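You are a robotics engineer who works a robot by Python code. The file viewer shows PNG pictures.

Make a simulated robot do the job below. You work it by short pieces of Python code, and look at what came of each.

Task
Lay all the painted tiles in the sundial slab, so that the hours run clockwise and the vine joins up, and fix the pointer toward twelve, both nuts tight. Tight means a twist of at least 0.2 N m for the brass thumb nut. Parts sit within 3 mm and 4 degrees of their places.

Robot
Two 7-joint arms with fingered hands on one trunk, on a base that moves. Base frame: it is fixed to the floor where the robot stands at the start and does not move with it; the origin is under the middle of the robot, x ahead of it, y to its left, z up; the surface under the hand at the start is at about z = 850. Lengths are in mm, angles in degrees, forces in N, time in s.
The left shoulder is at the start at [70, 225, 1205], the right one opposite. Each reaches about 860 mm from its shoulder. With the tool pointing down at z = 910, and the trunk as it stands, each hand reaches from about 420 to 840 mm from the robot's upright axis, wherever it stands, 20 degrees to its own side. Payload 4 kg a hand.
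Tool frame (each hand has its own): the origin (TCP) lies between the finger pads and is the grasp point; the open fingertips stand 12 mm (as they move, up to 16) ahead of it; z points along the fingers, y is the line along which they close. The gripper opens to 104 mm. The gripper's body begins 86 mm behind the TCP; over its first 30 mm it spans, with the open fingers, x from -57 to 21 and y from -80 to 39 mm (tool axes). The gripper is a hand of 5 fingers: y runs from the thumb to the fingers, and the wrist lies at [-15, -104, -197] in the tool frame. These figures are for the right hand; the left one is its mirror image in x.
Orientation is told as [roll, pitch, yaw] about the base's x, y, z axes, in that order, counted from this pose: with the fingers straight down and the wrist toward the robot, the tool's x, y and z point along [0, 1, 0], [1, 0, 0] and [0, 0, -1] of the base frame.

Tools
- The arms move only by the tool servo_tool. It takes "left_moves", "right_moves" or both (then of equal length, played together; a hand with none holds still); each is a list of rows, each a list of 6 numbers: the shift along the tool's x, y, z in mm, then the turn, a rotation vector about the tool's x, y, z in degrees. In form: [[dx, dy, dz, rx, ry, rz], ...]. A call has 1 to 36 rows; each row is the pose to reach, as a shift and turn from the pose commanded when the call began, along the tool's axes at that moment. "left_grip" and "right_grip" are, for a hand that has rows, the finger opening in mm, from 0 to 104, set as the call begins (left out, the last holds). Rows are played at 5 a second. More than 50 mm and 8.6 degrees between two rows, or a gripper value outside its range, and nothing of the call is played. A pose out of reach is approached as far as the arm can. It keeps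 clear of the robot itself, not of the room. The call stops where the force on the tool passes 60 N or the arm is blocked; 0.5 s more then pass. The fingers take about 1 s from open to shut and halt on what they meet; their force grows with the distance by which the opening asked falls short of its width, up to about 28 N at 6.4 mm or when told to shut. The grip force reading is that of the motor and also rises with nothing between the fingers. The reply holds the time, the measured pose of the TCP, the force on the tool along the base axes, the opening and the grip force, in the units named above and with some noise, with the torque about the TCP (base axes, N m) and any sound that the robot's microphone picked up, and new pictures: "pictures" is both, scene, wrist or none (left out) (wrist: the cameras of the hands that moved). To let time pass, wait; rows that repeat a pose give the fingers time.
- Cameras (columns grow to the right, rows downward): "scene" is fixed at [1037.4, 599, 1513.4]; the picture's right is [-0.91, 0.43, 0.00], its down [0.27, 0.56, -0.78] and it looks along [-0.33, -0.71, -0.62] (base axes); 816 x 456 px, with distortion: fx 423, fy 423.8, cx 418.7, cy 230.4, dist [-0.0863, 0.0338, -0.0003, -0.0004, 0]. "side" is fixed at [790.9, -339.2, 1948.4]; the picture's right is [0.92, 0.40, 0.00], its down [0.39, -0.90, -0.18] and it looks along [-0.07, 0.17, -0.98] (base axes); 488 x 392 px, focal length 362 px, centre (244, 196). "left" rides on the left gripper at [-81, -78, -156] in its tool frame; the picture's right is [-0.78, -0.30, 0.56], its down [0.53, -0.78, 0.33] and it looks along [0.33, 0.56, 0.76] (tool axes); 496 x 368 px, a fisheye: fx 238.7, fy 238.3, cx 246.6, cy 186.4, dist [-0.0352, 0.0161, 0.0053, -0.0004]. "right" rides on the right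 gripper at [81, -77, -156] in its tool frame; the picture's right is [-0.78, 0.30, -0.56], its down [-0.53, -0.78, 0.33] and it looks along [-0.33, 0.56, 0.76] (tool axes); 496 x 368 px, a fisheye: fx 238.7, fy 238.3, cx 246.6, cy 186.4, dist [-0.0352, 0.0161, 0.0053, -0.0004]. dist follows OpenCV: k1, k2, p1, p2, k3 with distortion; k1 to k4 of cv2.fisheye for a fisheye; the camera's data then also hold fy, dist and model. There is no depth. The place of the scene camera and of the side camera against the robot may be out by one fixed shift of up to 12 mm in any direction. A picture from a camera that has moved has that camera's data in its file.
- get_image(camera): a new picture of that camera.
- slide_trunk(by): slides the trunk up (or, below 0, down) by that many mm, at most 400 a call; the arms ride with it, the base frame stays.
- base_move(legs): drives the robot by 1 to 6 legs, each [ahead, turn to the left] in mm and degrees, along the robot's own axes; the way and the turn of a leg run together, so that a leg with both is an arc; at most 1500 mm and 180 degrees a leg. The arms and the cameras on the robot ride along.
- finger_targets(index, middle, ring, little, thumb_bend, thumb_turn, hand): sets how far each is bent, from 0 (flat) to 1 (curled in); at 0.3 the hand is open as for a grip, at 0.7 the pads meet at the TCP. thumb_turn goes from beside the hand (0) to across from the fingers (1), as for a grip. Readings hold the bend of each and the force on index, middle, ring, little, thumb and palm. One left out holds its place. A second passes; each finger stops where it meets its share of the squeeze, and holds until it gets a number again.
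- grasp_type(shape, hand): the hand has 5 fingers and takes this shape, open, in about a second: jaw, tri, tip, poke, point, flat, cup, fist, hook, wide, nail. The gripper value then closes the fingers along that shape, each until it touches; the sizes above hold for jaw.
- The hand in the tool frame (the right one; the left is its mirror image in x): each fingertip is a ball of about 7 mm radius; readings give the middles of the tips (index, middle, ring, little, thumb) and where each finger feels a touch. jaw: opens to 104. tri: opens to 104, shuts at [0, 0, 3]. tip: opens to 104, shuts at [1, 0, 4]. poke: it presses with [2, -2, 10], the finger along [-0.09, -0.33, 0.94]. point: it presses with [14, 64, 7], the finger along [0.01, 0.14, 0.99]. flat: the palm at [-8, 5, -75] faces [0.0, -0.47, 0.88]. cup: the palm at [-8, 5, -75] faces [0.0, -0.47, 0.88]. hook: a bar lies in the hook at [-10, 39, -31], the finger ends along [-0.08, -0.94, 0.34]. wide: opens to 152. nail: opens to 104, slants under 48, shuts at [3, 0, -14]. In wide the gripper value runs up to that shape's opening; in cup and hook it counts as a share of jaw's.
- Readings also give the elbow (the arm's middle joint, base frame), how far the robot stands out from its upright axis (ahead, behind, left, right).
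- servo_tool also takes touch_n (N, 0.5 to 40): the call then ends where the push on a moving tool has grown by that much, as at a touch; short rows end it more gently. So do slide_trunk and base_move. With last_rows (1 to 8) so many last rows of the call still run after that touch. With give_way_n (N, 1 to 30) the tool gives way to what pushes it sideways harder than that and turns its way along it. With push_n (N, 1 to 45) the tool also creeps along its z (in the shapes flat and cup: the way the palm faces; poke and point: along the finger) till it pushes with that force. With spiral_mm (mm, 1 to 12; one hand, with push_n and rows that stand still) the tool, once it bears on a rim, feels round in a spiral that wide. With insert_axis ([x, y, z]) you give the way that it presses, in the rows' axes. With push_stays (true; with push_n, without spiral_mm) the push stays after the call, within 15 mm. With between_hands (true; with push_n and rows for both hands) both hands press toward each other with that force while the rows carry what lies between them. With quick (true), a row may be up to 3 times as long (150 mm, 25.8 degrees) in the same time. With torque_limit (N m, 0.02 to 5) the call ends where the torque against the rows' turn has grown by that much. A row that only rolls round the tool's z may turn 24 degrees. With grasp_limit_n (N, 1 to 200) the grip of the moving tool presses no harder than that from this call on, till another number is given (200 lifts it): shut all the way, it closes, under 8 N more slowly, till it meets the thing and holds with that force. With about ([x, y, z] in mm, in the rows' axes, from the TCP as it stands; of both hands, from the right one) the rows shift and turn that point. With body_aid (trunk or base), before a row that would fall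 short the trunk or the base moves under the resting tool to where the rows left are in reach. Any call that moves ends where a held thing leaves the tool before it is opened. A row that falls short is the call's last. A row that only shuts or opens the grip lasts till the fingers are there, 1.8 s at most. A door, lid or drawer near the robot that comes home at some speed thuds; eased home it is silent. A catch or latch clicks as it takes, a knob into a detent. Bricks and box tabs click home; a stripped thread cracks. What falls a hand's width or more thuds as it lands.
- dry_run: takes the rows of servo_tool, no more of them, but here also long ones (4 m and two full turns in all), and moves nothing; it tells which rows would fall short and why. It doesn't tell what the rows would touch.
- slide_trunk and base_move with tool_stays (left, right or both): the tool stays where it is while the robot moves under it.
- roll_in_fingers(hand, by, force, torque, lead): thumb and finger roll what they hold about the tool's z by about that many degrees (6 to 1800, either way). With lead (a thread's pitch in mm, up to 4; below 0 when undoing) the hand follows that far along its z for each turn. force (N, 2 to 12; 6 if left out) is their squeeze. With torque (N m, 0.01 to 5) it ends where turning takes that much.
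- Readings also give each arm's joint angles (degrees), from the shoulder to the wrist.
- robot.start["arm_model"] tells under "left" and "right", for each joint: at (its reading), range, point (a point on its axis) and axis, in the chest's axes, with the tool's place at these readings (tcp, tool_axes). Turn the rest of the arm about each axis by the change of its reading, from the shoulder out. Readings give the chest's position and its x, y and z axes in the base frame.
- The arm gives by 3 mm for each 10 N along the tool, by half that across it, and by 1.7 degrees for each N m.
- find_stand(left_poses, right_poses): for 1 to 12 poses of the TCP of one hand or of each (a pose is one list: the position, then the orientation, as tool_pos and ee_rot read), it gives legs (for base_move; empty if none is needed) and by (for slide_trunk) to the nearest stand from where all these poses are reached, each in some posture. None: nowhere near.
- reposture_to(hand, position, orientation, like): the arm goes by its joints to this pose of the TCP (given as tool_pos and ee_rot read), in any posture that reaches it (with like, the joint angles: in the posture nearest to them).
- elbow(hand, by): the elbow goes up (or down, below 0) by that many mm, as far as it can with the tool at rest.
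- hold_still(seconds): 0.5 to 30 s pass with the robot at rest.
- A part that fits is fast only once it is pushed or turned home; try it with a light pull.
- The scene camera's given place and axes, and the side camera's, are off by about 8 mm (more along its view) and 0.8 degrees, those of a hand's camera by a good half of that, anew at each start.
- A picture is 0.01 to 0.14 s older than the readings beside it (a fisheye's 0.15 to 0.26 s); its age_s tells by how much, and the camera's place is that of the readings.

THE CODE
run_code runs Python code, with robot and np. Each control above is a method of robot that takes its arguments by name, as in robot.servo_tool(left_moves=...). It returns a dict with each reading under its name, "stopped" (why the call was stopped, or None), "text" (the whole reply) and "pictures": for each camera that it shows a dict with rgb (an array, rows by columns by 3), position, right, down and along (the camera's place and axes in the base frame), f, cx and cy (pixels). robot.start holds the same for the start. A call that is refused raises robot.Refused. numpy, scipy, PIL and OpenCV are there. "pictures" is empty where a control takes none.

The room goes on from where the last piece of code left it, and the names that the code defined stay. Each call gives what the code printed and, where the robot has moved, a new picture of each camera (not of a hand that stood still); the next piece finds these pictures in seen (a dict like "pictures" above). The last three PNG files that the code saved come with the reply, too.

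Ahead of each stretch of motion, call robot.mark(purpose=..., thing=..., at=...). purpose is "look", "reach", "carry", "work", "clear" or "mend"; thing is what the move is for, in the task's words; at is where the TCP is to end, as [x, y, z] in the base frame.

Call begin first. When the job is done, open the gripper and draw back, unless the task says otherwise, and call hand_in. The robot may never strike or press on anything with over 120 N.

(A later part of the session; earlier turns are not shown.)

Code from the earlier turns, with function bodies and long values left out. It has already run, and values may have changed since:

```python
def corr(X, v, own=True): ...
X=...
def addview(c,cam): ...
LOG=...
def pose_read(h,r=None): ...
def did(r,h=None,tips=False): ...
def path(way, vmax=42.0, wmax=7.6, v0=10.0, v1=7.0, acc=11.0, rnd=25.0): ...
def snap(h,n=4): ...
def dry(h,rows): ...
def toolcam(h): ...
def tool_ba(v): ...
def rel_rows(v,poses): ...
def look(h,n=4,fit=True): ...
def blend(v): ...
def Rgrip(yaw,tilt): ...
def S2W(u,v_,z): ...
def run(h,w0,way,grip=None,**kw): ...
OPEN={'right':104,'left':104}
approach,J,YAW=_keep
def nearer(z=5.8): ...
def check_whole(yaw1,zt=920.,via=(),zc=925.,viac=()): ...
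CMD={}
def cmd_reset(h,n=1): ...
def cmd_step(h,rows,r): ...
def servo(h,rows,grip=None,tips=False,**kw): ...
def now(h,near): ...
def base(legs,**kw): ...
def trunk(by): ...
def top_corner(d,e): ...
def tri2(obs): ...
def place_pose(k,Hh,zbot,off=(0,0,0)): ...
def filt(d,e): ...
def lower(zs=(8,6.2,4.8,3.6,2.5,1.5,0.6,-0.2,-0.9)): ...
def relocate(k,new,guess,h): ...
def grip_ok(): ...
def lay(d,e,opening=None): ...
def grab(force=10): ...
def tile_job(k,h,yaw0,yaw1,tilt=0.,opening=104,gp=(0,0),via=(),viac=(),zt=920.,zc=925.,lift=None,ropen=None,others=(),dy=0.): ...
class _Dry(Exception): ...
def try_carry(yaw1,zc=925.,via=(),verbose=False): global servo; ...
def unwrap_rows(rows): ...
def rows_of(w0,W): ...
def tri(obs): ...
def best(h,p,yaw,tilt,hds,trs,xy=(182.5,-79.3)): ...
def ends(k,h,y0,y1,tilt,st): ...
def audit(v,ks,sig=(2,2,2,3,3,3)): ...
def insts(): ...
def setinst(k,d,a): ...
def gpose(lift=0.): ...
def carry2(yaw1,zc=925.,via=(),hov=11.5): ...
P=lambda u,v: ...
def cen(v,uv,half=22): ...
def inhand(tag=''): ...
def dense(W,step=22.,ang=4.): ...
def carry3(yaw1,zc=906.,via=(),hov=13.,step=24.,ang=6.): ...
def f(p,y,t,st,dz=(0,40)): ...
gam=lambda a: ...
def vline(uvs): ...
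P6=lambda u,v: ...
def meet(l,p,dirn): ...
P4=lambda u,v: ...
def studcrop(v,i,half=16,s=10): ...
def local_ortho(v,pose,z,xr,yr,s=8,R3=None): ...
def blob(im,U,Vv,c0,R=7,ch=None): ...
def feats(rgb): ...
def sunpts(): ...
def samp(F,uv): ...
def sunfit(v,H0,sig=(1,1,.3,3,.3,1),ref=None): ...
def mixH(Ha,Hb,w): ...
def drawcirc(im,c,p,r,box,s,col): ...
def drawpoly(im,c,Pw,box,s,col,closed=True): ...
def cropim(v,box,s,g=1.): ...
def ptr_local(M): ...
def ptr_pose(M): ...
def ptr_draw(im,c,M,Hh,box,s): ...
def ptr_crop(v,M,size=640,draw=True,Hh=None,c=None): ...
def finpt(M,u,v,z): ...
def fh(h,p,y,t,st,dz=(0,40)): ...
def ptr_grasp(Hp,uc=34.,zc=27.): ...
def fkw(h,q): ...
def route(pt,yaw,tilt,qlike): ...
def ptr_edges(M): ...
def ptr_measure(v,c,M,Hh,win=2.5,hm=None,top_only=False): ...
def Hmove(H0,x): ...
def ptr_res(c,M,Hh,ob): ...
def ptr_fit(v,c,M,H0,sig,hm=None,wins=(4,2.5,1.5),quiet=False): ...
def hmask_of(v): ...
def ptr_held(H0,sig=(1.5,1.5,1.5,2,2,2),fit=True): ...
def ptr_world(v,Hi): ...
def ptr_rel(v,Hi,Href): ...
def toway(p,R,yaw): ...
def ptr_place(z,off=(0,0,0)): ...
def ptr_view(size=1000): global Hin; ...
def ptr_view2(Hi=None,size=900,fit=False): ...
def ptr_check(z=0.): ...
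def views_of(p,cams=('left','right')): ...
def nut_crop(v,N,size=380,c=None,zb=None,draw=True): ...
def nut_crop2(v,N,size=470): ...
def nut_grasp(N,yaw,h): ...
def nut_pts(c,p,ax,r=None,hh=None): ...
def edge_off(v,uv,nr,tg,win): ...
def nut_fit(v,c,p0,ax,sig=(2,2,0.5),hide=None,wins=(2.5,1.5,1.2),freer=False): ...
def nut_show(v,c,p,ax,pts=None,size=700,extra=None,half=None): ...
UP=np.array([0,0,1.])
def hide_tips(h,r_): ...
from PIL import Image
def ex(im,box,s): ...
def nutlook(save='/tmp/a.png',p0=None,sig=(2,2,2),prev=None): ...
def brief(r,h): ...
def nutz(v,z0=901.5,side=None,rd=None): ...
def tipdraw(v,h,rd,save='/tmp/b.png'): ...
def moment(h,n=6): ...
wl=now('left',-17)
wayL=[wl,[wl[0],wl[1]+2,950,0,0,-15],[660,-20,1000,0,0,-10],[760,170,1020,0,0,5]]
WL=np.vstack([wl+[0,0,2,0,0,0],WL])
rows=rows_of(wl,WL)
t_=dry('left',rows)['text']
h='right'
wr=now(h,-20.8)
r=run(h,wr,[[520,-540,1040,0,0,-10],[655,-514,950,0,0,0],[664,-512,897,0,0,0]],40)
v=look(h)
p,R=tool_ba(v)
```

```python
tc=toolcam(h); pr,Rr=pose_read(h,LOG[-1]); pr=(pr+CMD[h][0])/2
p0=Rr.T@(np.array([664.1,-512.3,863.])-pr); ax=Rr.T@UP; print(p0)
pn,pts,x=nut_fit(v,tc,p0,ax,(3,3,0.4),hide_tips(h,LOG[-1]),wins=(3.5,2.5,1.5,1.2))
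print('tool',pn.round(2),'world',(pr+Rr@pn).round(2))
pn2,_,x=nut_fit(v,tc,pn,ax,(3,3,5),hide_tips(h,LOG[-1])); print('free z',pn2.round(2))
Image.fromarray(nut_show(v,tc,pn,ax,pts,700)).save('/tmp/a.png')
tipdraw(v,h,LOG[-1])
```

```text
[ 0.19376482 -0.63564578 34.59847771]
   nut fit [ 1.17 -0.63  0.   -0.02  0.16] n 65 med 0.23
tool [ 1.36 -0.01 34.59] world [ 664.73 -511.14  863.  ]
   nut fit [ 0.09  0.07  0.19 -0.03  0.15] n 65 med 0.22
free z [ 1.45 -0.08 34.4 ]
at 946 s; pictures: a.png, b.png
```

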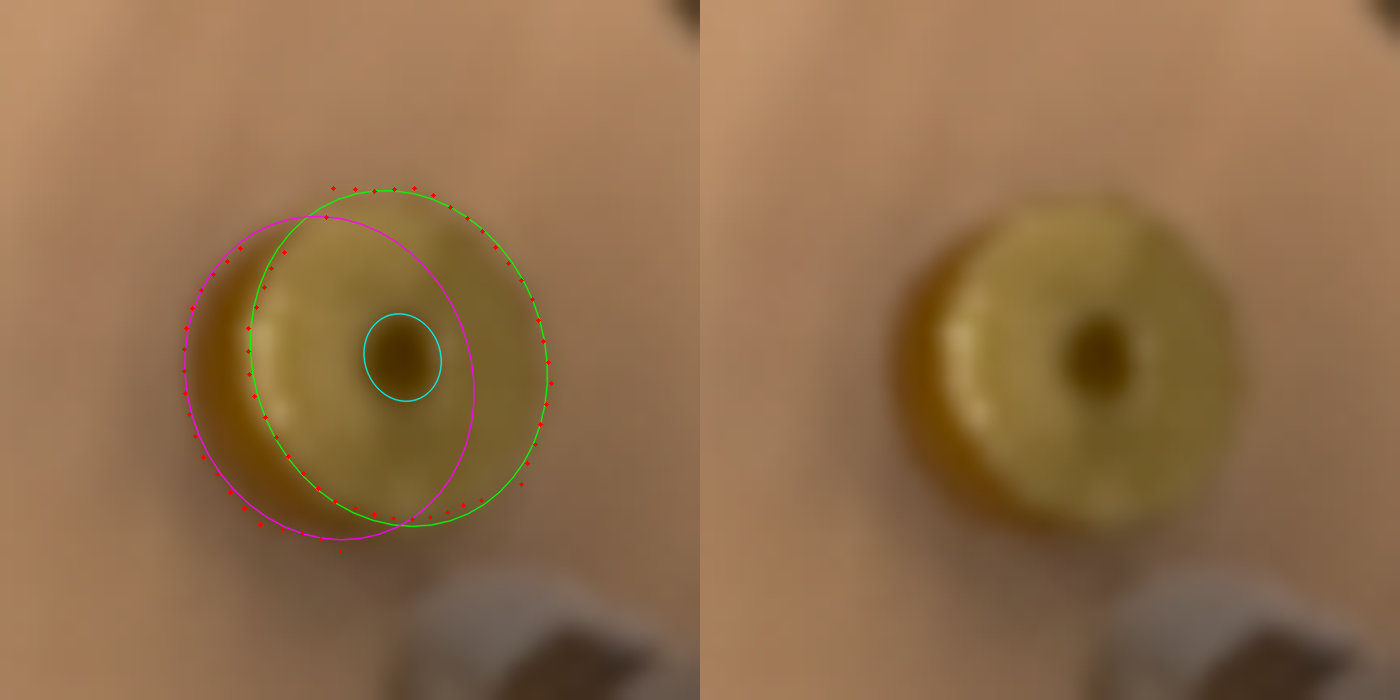

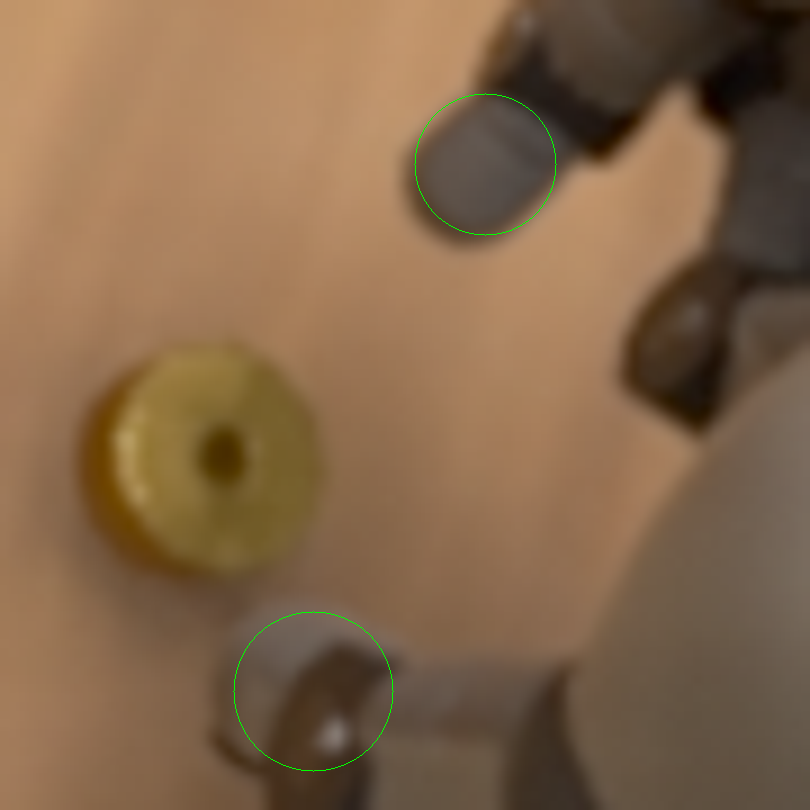

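```python
robot.mark(purpose='reach',thing='brass thumb nut 2',at=[664.7,-511.8,863.6])
d=pn-np.array([0.6,0,0.5])
rows=[[d[0]*min(1,f*2),d[1]*min(1,f*2),d[2]*f,0,0,0] for f in (0.15,0.42,0.68,0.86,0.96,1.0)]
r=servo(h,rows)
v=addview(snap(h,4),h); v['read']=LOG[-1]; blend(v)
pn,pts,x=nut_fit(v,tc,np.array([0.6,0,0.5]),ax,(3,3,0.6),hide_tips(h,LOG[-1]))
print('tool',pn.round(2),r['right_ft_force'],r['right_finger forces'])
Image.fromarray(nut_show(v,tc,pn,ax,pts,700)).save('/tmp/a.png')
```

```text
t=947.7 right pos [665.2, -511.7, 865.5] rot [-0.2, -0.1, -0.3] F [-0.2, 0.5, 0.2] gap 38.9 ff [0.0, 0.1, 0.0, 0.0, 0.1, 0.0] | stopped: None
   nut fit [0.23 1.25 0.02 0.03 0.07] n 60 med 0.24
tool [ 0.83 -1.25  0.47] [-0.2, 0.5, 0.2] [0.0, 0.1, 0.0, 0.0, 0.1, 0.0]
at 948 s; pictures: scene, right, side, a.png
```

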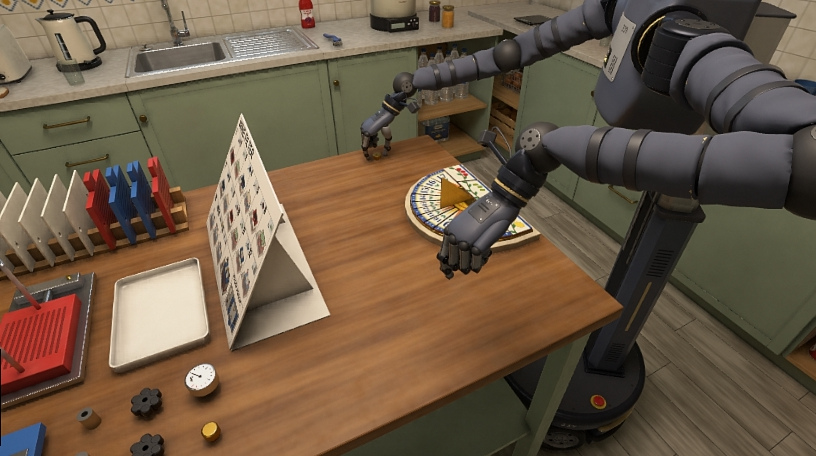

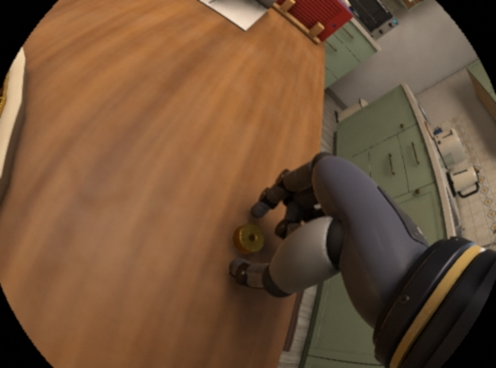

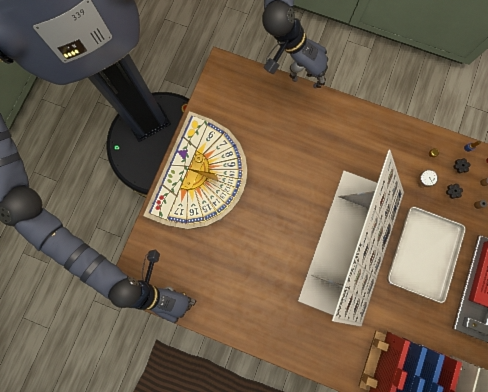

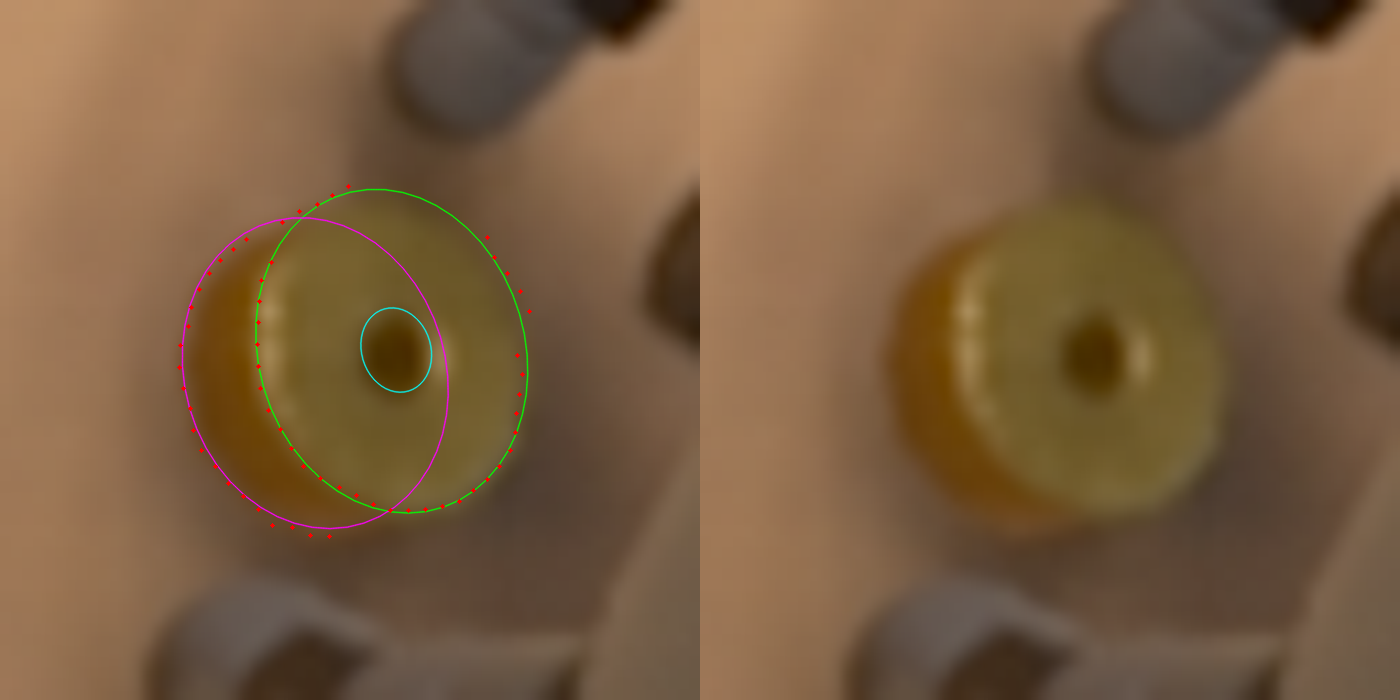

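```python
robot.mark(purpose='reach',thing='brass thumb nut 2',at=[664.7,-511.8,863.5])
r=servo(h,[[0,-0.6,1.4,0,0,0]])
r=servo(h,[[0]*6]*4,grip=0,grasp_limit_n=10)
brief(r,h)
v=addview(snap(h,4),h); v['read']=LOG[-1]; blend(v)
pn,pts,x=nut_fit(v,tc,np.array([0.5,0,0.3]),ax,(3,0.4,2),hide_tips(h,LOG[-1]))
print('tool',pn.round(2)); ph=pn; axh=ax
Image.fromarray(nut_show(v,tc,pn,ax,pts,700)).save('/tmp/a.png')
```

```text
t=948.1 right pos [664.5, -511.6, 862.7] rot [-0.2, -0.1, -0.3] F [-0.3, 0.2, -1.0] gap 38.9 ff [0.0, 0.0, 0.0, 0.0, 0.0, 0.0] | stopped: None
t=950.0 right pos [664.5, -511.8, 862.5] rot [-0.2, -0.1, -0.3] F [0.6, 0.3, 0.2] gap 19.1 ff [9.1, 0.0, 0.0, 0.1, 9.0, 0.1] | stopped: None
t: 950.0
right_tool_pos: [664.5, -511.8, 862.5]
right_ee_rot: [-0.2, -0.1, -0.3]
right_ft_force: [0.6, 0.3, 0.2]
right_mean force: [0.04, -0.06, -0.03]
right_moment: [-0.01, 0.0, 0.0]
right_finger_gap: 19.1
right_grip_force: 9.8
right_shape: tip
right_bend: [0.64, 0.98, 1.0, 1.0, 0.62, 1.0]
right_finger forces: [9.1, 0.0, 0.0, 0.1, 9.0, 0.1]
right_fingertips: [[0.3, 15.3, 4.8], [-9.2, -3.7, -55.0], [-25.1, -7.9, -63.1], [-35.0, -8.0, -67.7], [-0.3, -16.4, 2.7]]
right_touch: [[0.9, 11.8, 4.4], -, -, -, [0.1, -12.2, 2.9]]
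right_joint angles: [54.3, 19.4, -59.3, 46.9, 66.0, -43.0, -19.6]
right_elbow: [269.4, -435.9, 1130.7]
right joints allow a turn about the tool's z of: [100.0, -20.0]
stops so far: 2
   nut fit [-1.96  0.2  -0.42  0.07  0.15] n 29 med 0.15
tool [-1.46 -0.2   0.73]
at 950 s; pictures: scene, right, side, a.png
```

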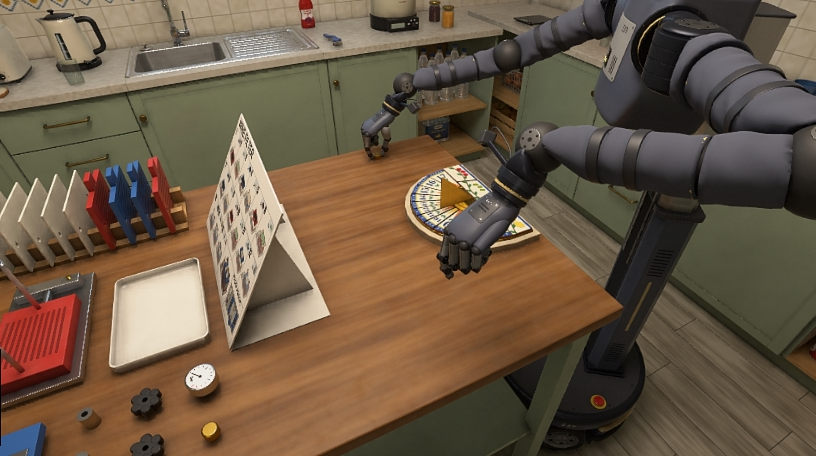

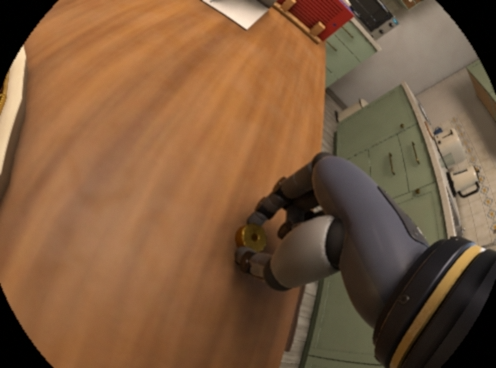

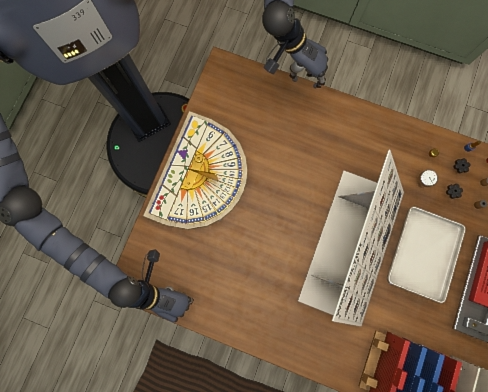

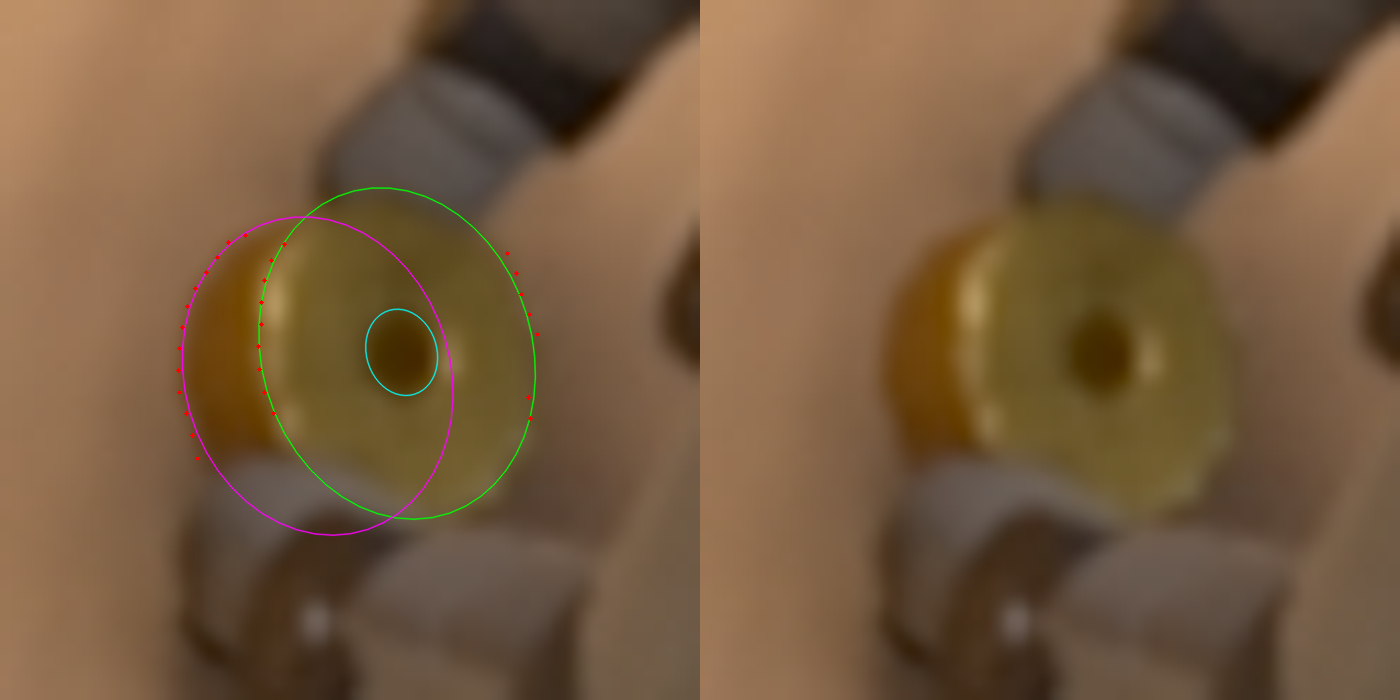

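```python
SR=np.array(S2W(19.8,-40,892.))[:2]
Rg=Rgrip(3,0); tgt=np.r_[SR,912.]-Rg@np.r_[ph[:2],0]
robot.mark(purpose='carry',thing='brass thumb nut 2',at=tgt.round(1).tolist())
w0=now(h,0)
way=[[w0[0],w0[1],925,0,0,0],[tgt[0]+3,tgt[1]-8,955,0,0,3],[tgt[0],tgt[1],tgt[2],0,0,3]]
r=run(h,w0,way,None); YAW[h]=3
brief(r,h)
v,p,R,pn=nutlook(sig=(2,0.5,0.7))
```

```text
t=953.5 right pos [545.8, -201.4, 911.6] rot [0.0, 0.2, 3.1] F [-0.8, 0.2, 0.4] gap 19.1 ff [9.0, 0.0, 0.1, 0.0, 8.7, 0.0] | stopped: None
   rows 15 q [39.0, 23.8, -73.2, 112.5, 21.2, -70.7, 40.9] elbow [206.2, -415.6, 1072.4]
t: 953.5
right_tool_pos: [545.8, -201.4, 911.6]
right_ee_rot: [0.0, 0.2, 3.1]
right_ft_force: [-0.8, 0.2, 0.4]
right_moment: [-0.01, 0.02, 0.04]
right_finger_gap: 19.1
right_grip_force: 10.4
right_shape: tip
right_bend: [0.64, 1.0, 1.0, 1.0, 0.62, 1.0]
right_finger forces: [9.0, 0.0, 0.1, 0.0, 8.7, 0.0]
right_fingertips: [[0.3, 15.3, 4.8], [-9.1, -2.8, -58.4], [-26.1, -5.2, -66.5], [-36.7, -5.4, -71.0], [-0.5, -16.8, 3.0]]
right_touch: [[0.3, 11.0, 3.7], -, -, -, [-0.7, -12.0, 2.3]]
right_joint angles: [39.0, 23.8, -73.2, 112.5, 21.2, -70.7, 40.9]
right_elbow: [206.2, -415.6, 1072.4]
right joints allow a turn about the tool's z of: [70.0, -210.0]
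stops so far: 2
view 160 (array([ 0.85, -0.04, -1.31,  0.07,  0.06, -0.05]), (956, 0.28))
tool [ 545.53 -202.07  913.73   -0.02    0.17    3.23]
   nut fit [-0.11  0.25 -0.19 -0.01  0.15] n 28 med 0.22
in hand [-1.57 -0.45  0.92] world [ 545.17 -203.67  912.82] stud [ 547.43 -203.21]
at 953 s; pictures: scene, right, side, a.png
```

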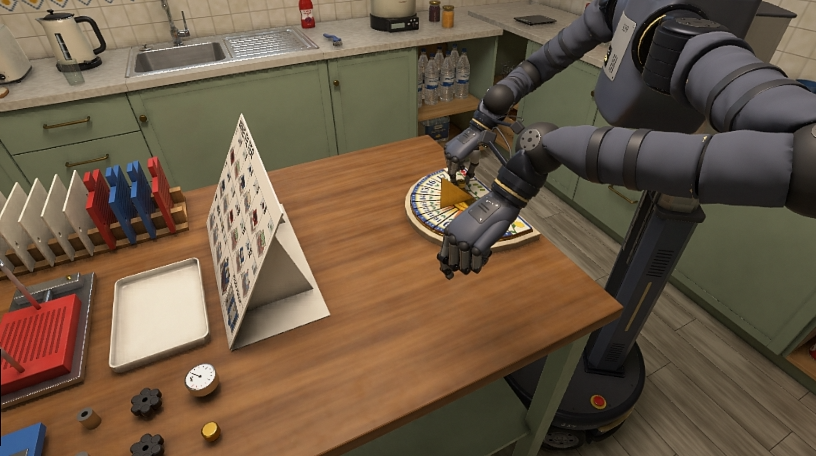

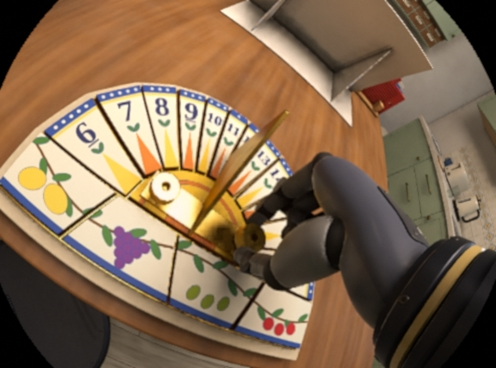

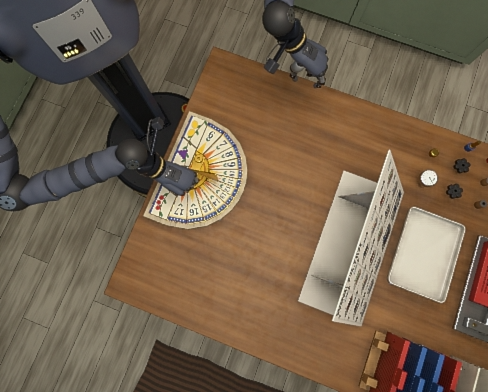

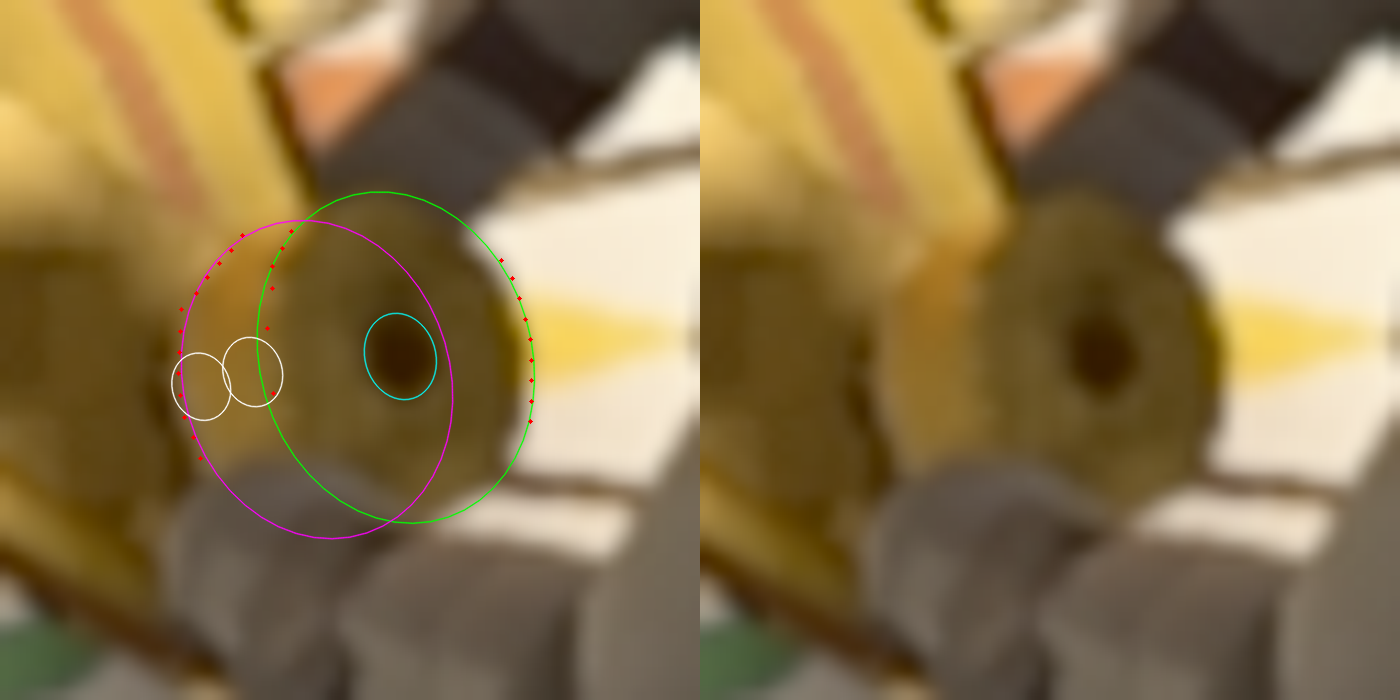

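```python
print('nut 1 top',nutz(v,898.6,side='left'))
ph=np.array([-1.65,-0.2,1.2])
pt=np.r_[SR,0]-R@np.r_[ph[:2],0]
Rg=Rgrip(3.2,0)
poses=[(np.array([pt[0],pt[1],p[2]-d]),Rg) for d in [1.0,2.5,4,5.2,6.2,7.2,8.0,8.8,9.6,10.4,11.0]]
rows=rel_rows(v,poses); print(np.round(rows[0],2),np.round(rows[-1],2))
robot.mark(purpose='carry',thing='brass thumb nut 2',at=[round(pt[0],1),round(pt[1],1),901.5])
r=servo(h,rows,touch_n=2.0)
brief(r,h)
v,p,R,pn=nutlook(sig=(2,0.5,0.7))
```

```text
nut fit [ 0.   -0.   -0.68 -0.36  0.14] n 63 med 0.35
nut 1 top 897.921609671183
[ 0.41  2.03  0.99 -0.17  0.02  0.03] [ 0.41  2.06 10.99 -0.17  0.02  0.03]
t=955.8 right pos [548.3, -200.7, 903.2] rot [0.0, 0.1, 3.1] F [0.8, -1.3, -0.8] gap 19.1 ff [9.0, 0.0, 0.0, 0.0, 8.5, 0.1] | stopped: None
t: 955.8
right_tool_pos: [548.3, -200.7, 903.2]
right_ee_rot: [0.0, 0.1, 3.1]
right_ft_force: [0.8, -1.3, -0.8]
right_moment: [0.0, -0.01, -0.06]
right_finger_gap: 19.1
right_grip_force: 9.3
right_shape: tip
right_bend: [0.63, 1.0, 1.0, 1.0, 0.62, 1.0]
right_finger forces: [9.0, 0.0, 0.0, 0.0, 8.5, 0.1]
right_fingertips: [[0.3, 15.3, 4.8], [-9.1, -2.8, -58.4], [-26.1, -5.2, -66.5], [-36.7, -5.4, -71.0], [0.6, -17.1, 3.5]]
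right_touch: [[1.6, 10.9, 4.1], -, -, -, [-1.5, -12.4, 3.1]]
right_joint angles: [38.4, 23.4, -73.6, 110.9, 20.4, -69.2, 40.7]
right_elbow: [201.1, -411.8, 1072.1]
right joints allow a turn about the tool's z of: [70.0, -210.0]
stops so far: 2
view 161 (array([ 0.5 ,  0.84,  0.81, -0.07, -0.1 , -0.05]), (977, 0.29))
tool [ 548.3  -202.13  902.3    -0.08    0.15    3.18]
   nut fit [ 0.01 -0.04  0.17  0.04  0.18] n 28 med 0.21
in hand [-1.64 -0.16  1.03] world [ 548.23 -203.77  901.28] stud [ 547.43 -203.21]
at 956 s; pictures: scene, right, side, a.png
```

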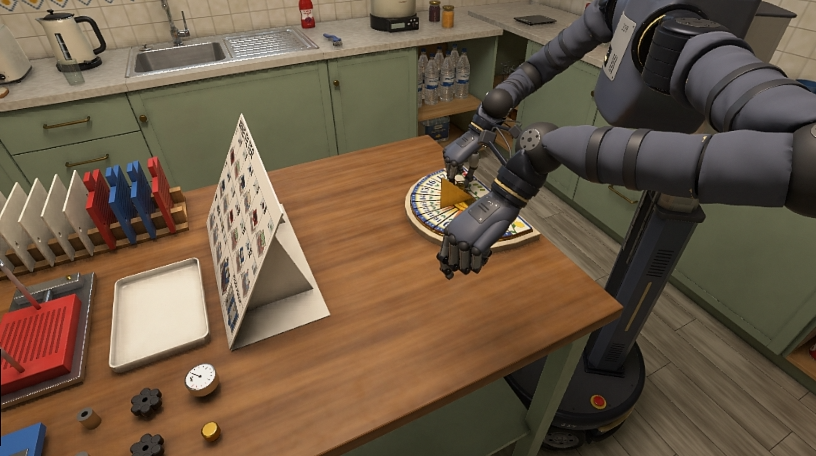

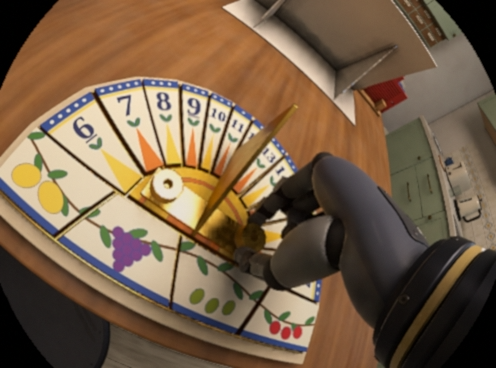

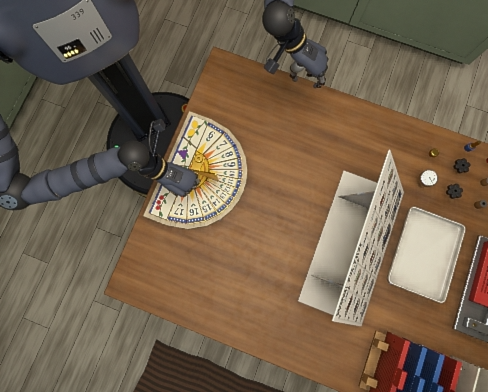

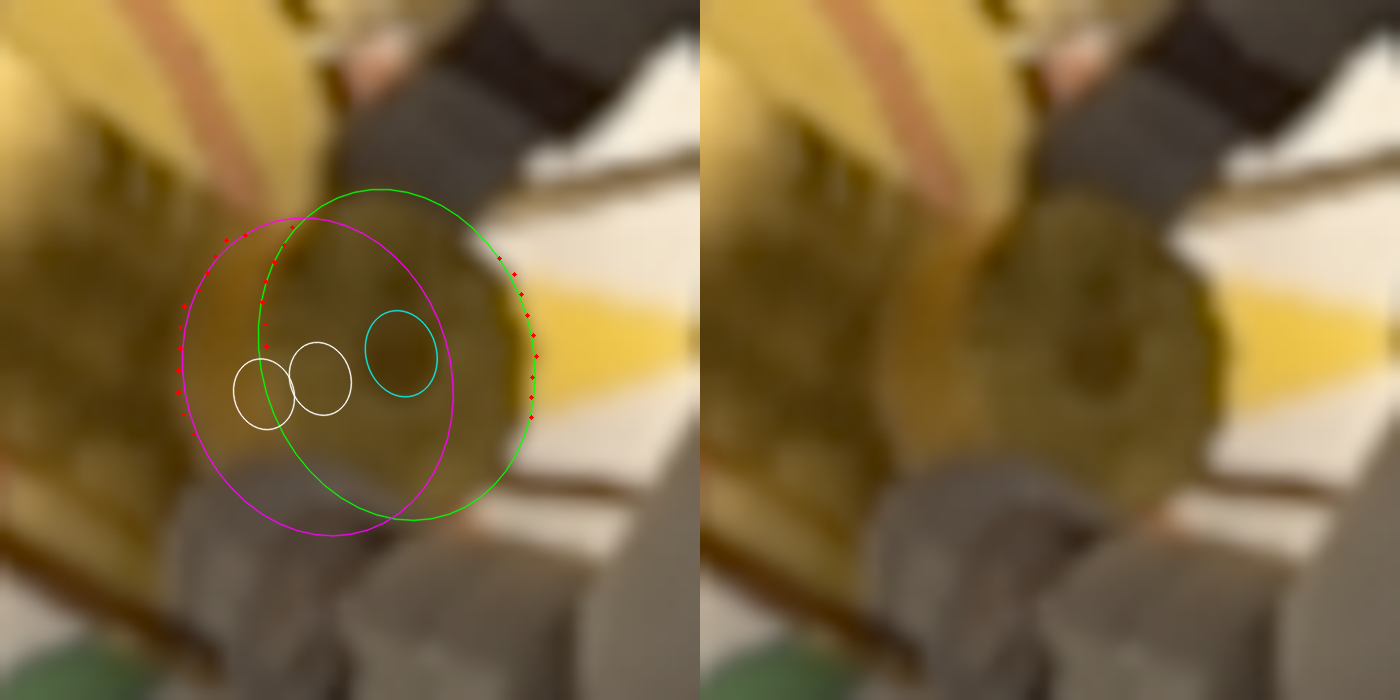

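```python
print('z on axis',nutz(v,902.))
robot.mark(purpose='work',thing='brass thumb nut 2',at=[548,-201.5,901.5])
rows=[[0,0,0,0,0,a] for a in [0,0,1,3,6,9,12,15,17,18,18,18]]
r=servo(h,rows,push_n=3.0,about=[-1.0,-0.5,0]); YAW[h]=-15
brief(r,h)
v,p,R,pn=nutlook(sig=(2,0.5,0.7)); print('z on axis',nutz(v,902.))
```

```text
nut fit [0.   0.   0.47 0.03 0.13] n 27 med 0.24
z on axis 902.4716460760059
t=958.4 right pos [548.8, -202.7, 902.3] rot [0.3, -0.2, -14.9] F [-0.2, -0.4, 2.2] gap 19.1 ff [9.0, 0.1, 0.0, 0.0, 9.0, 0.0] | stopped: None
t: 958.4
right_tool_pos: [548.8, -202.7, 902.3]
right_ee_rot: [0.3, -0.2, -14.9]
right_ft_force: [-0.2, -0.4, 2.2]
right_mean force: [-0.7, -1.37, 2.59]
right_moment: [0.0, -0.02, -0.01]
right_finger_gap: 19.1
right_grip_force: 9.9
right_shape: tip
right_bend: [0.64, 1.0, 1.0, 1.0, 0.62, 1.0]
right_finger forces: [9.0, 0.1, 0.0, 0.0, 9.0, 0.0]
right_fingertips: [[0.3, 15.3, 4.8], [-9.1, -2.8, -58.4], [-26.1, -5.2, -66.5], [-36.7, -5.4, -71.0], [0.6, -17.1, 3.5]]
right_touch: [[1.4, 11.1, 3.6], -, -, -, [-0.8, -12.1, 2.9]]
right_joint angles: [33.1, 18.5, -71.1, 111.1, 7.6, -80.9, 55.4]
right_elbow: [204.1, -384.5, 1045.1]
right joints allow a turn about the tool's z of: [60.0, -230.0]
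stops so far: 2
view 162 (array([ 0.1 ,  0.59,  0.04,  0.04, -0.16,  0.08]), (1007, 0.28))
tool [ 548.44 -202.32  901.56    0.39   -0.2   -14.85]
   nut fit [-0.46 -0.05  0.38  0.15  0.11] n 26 med 0.12
in hand [-2.11 -0.15  0.82] world [ 547.76 -204.31  900.73] stud [ 547.43 -203.21]
   nut fit [-0.01 -0.    0.39  0.06  0.05] n 26 med 0.20
z on axis 902.3879875847006
at 958 s; pictures: scene, right, side, a.png
```

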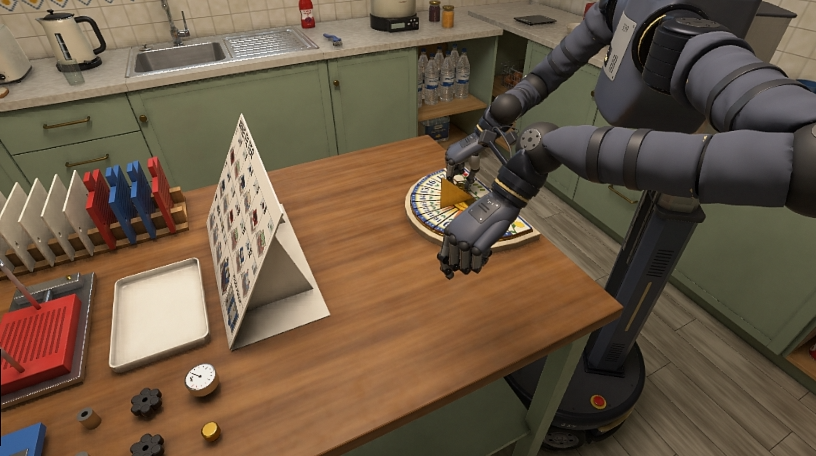

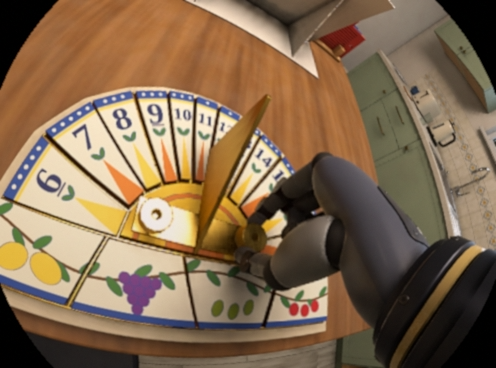

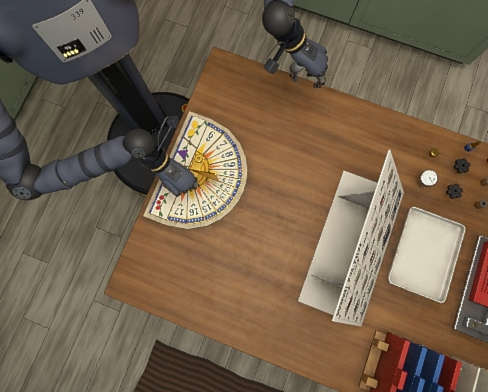

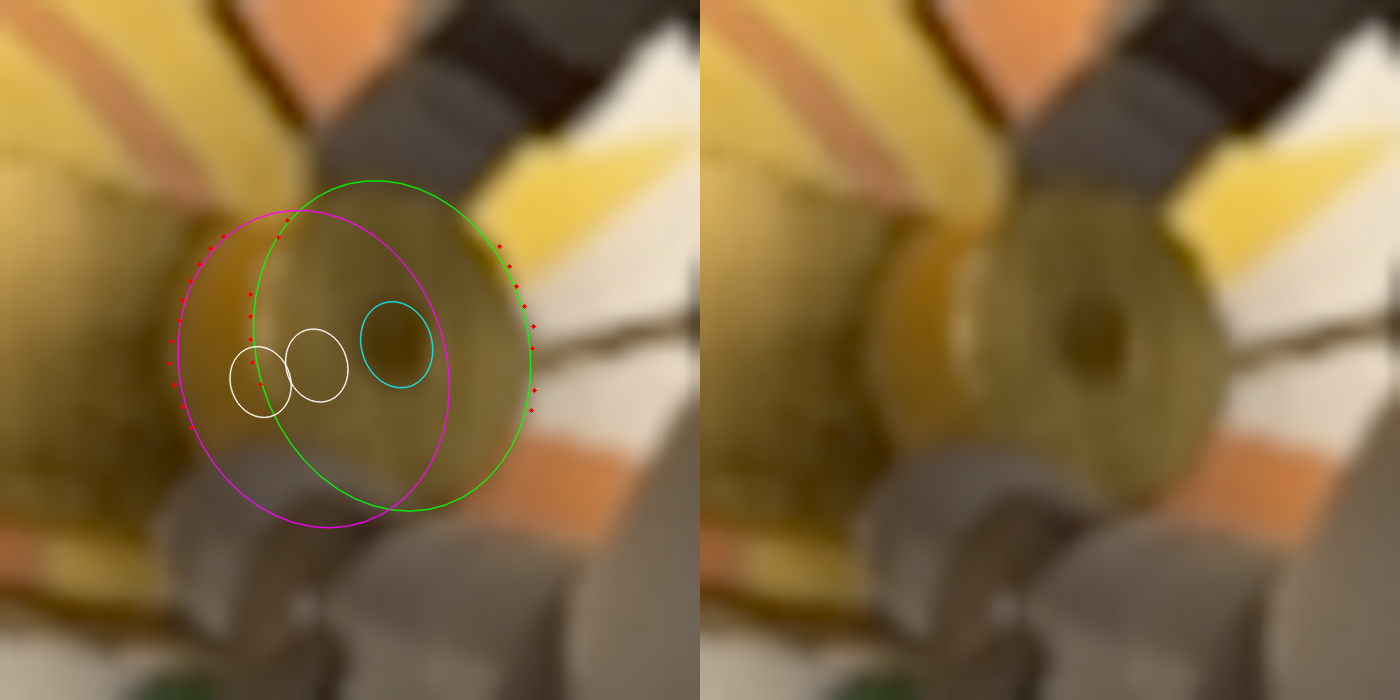

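```python
robot.mark(purpose='work',thing='brass thumb nut 2',at=[548.6,-202.5,899.5])
r=did(robot.roll_in_fingers(hand='right',by=720,force=6,lead=1.0),h); cmd_reset(h)
brief(r,h)
v,p,R,pn=nutlook(p0=900.4); zz=nutz(v,900.4); print('z on axis',zz,'in hand',(R.T@(np.r_[SR,zz]-p)).round(2))
```

```text
t=994.4 right pos [548.7, -202.6, 899.3] rot [0.3, -0.1, -15.0] F [0.5, 0.0, -0.2] gap 23.4 ff [0.1, 0.0, 0.0, 0.0, 0.1, 0.1] | stopped: None
t: 994.4
right_tool_pos: [548.7, -202.6, 899.3]
right_ee_rot: [0.3, -0.1, -15.0]
right_ft_force: [0.5, 0.0, -0.2]
right_moment: [0.0, -0.01, -0.05]
right_finger_gap: 23.4
right_grip_force: 0.1
right_shape: tip
right_bend: [0.61, 0.96, 0.98, 0.99, 0.64, 1.0]
right_finger forces: [0.1, 0.0, 0.0, 0.0, 0.1, 0.1]
right_fingertips: [[7.6, 18.6, 3.9], [-8.8, -2.9, -50.8], [-25.2, -6.0, -59.5], [-35.9, -6.7, -66.0], [-7.2, -19.1, 3.3]]
right_joint angles: [32.9, 18.5, -71.2, 110.8, 7.4, -80.6, 55.4]
right_elbow: [203.0, -383.7, 1046.0]
stops so far: 2
fingers rolled: 727.0
strokes: 18
view 163 (array([-0.5 ,  0.3 ,  0.07,  0.  , -0.08,  0.07]), (1016, 0.3))
tool [ 548.38 -202.01  898.77    0.33   -0.18  -14.91]
   nut fit [0.28 0.61 0.92 0.07 0.12] n 44 med 0.18
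in hand [-1.11 -1.21 -2.56] world [ 546.91 -202.78  901.32] stud [ 547.43 -203.21]
   nut fit [-0.02 -0.01  0.1   0.08  0.15] n 46 med 0.17
z on axis 900.4998196554976 in hand [-1.4  -0.6  -1.74]
at 994 s; pictures: scene, right, side, a.png
```

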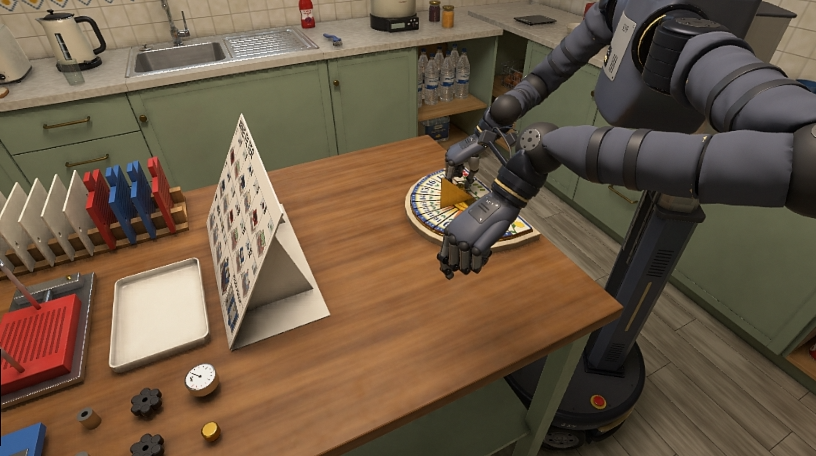

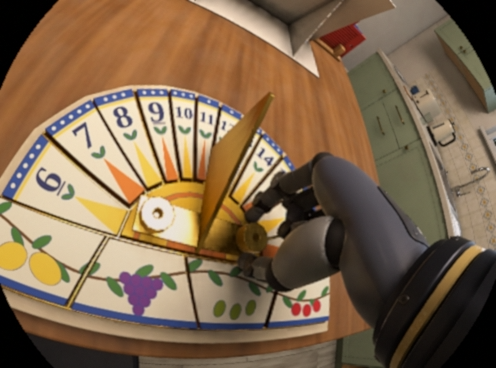

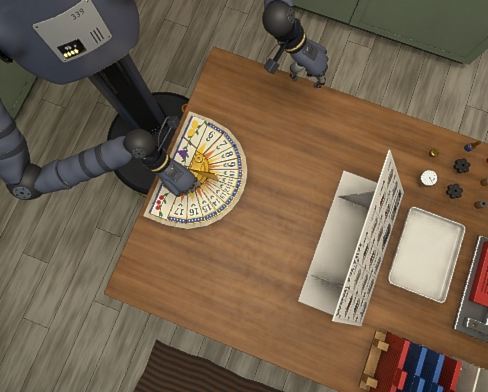

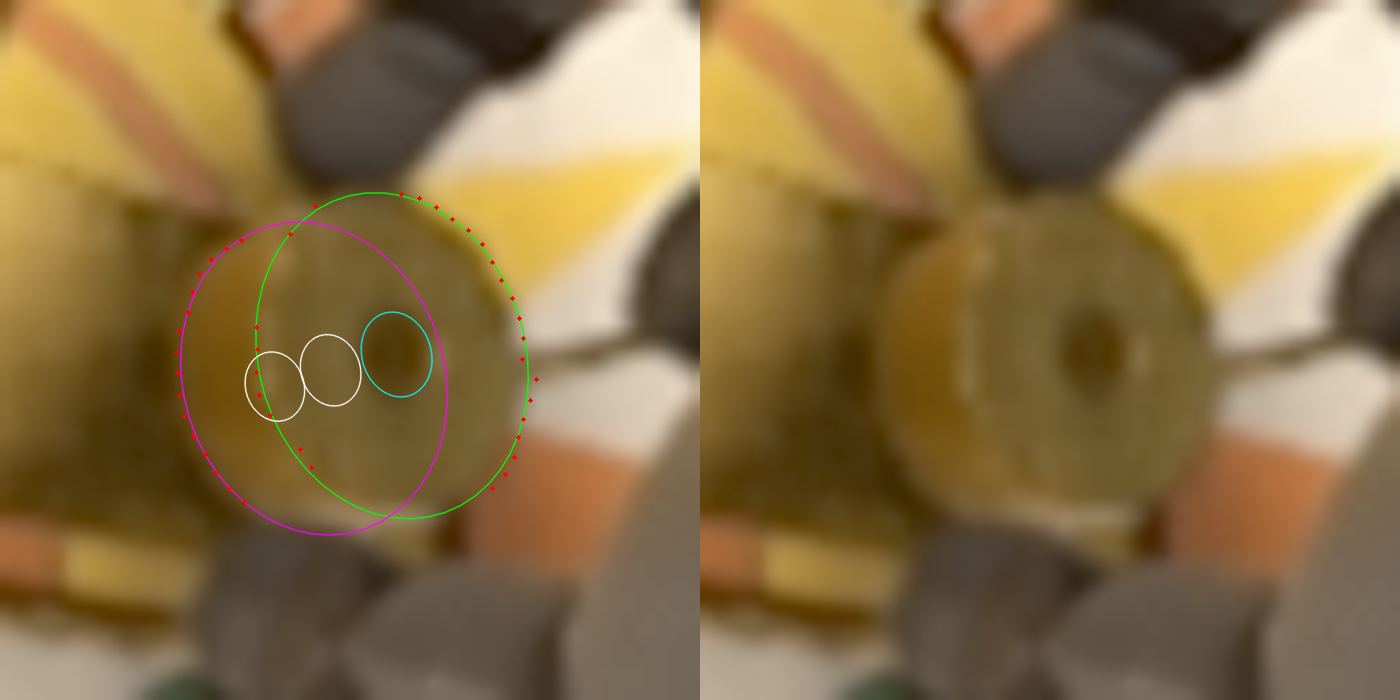

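```python
robot.mark(purpose='work',thing='brass thumb nut 2',at=[548.6,-202.5,897.6])
r=did(robot.roll_in_fingers(hand='right',by=720,force=6,lead=0.8),h); cmd_reset(h)
brief(r,h)
v,p,R,pn=nutlook(p0=898.6); zz=nutz(v,898.6); print('z on axis',zz,'in hand',(R.T@(np.r_[SR,zz]-p)).round(2))
```

```text
t=1032.5 right pos [549.9, -201.2, 897.0] rot [0.3, -0.1, -15.0] F [-0.9, 0.4, -0.8] gap 20.9 ff [0.1, 0.0, 0.0, 0.0, 0.1, 0.0] | stopped: it turns too hard, or the strokes slip, at about 0.11 N m
t: 1032.5
right_tool_pos: [549.9, -201.2, 897.0]
right_ee_rot: [0.3, -0.1, -15.0]
right_ft_force: [-0.9, 0.4, -0.8]
right_mean force: [-1.57, 0.66, 0.01]
right_moment: [-0.05, 0.0, -0.05]
right_finger_gap: 20.9
right_grip_force: 0.0
right_shape: tip
right_bend: [0.59, 0.95, 0.97, 0.98, 0.65, 1.0]
right_finger forces: [0.1, 0.0, 0.0, 0.0, 0.1, 0.0]
right_fingertips: [[5.8, 19.5, 5.5], [-8.5, -3.7, -51.2], [-25.9, -5.7, -57.6], [-36.3, -7.2, -65.1], [-5.9, -20.0, 4.6]]
right_joint angles: [32.7, 18.5, -71.3, 110.6, 7.3, -80.2, 55.5]
right_elbow: [201.6, -383.4, 1046.2]
stops so far: 2
fingers rolled: 713.0
strokes: 18
stopped: it turns too hard, or the strokes slip, at about 0.11 N m
view 164 (array([ 1.28,  1.16,  0.01,  0.09, -0.15,  0.08]), (1025, 0.31))
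tool [ 548.36 -202.08  896.99    0.34   -0.17  -14.89]
   nut fit [0.52 0.07 0.26 0.04 0.02] n 45 med 0.18
in hand [-0.8  -0.67 -1.88] world [ 547.5  -202.69  898.86] stud [ 547.43 -203.21]
   nut fit [ 0.01  0.01 -0.29  0.11  0.05] n 46 med 0.15
z on axis 898.308080281174 in hand [-1.33 -0.61 -1.32]
at 1033 s; pictures: scene, side, a.png
```

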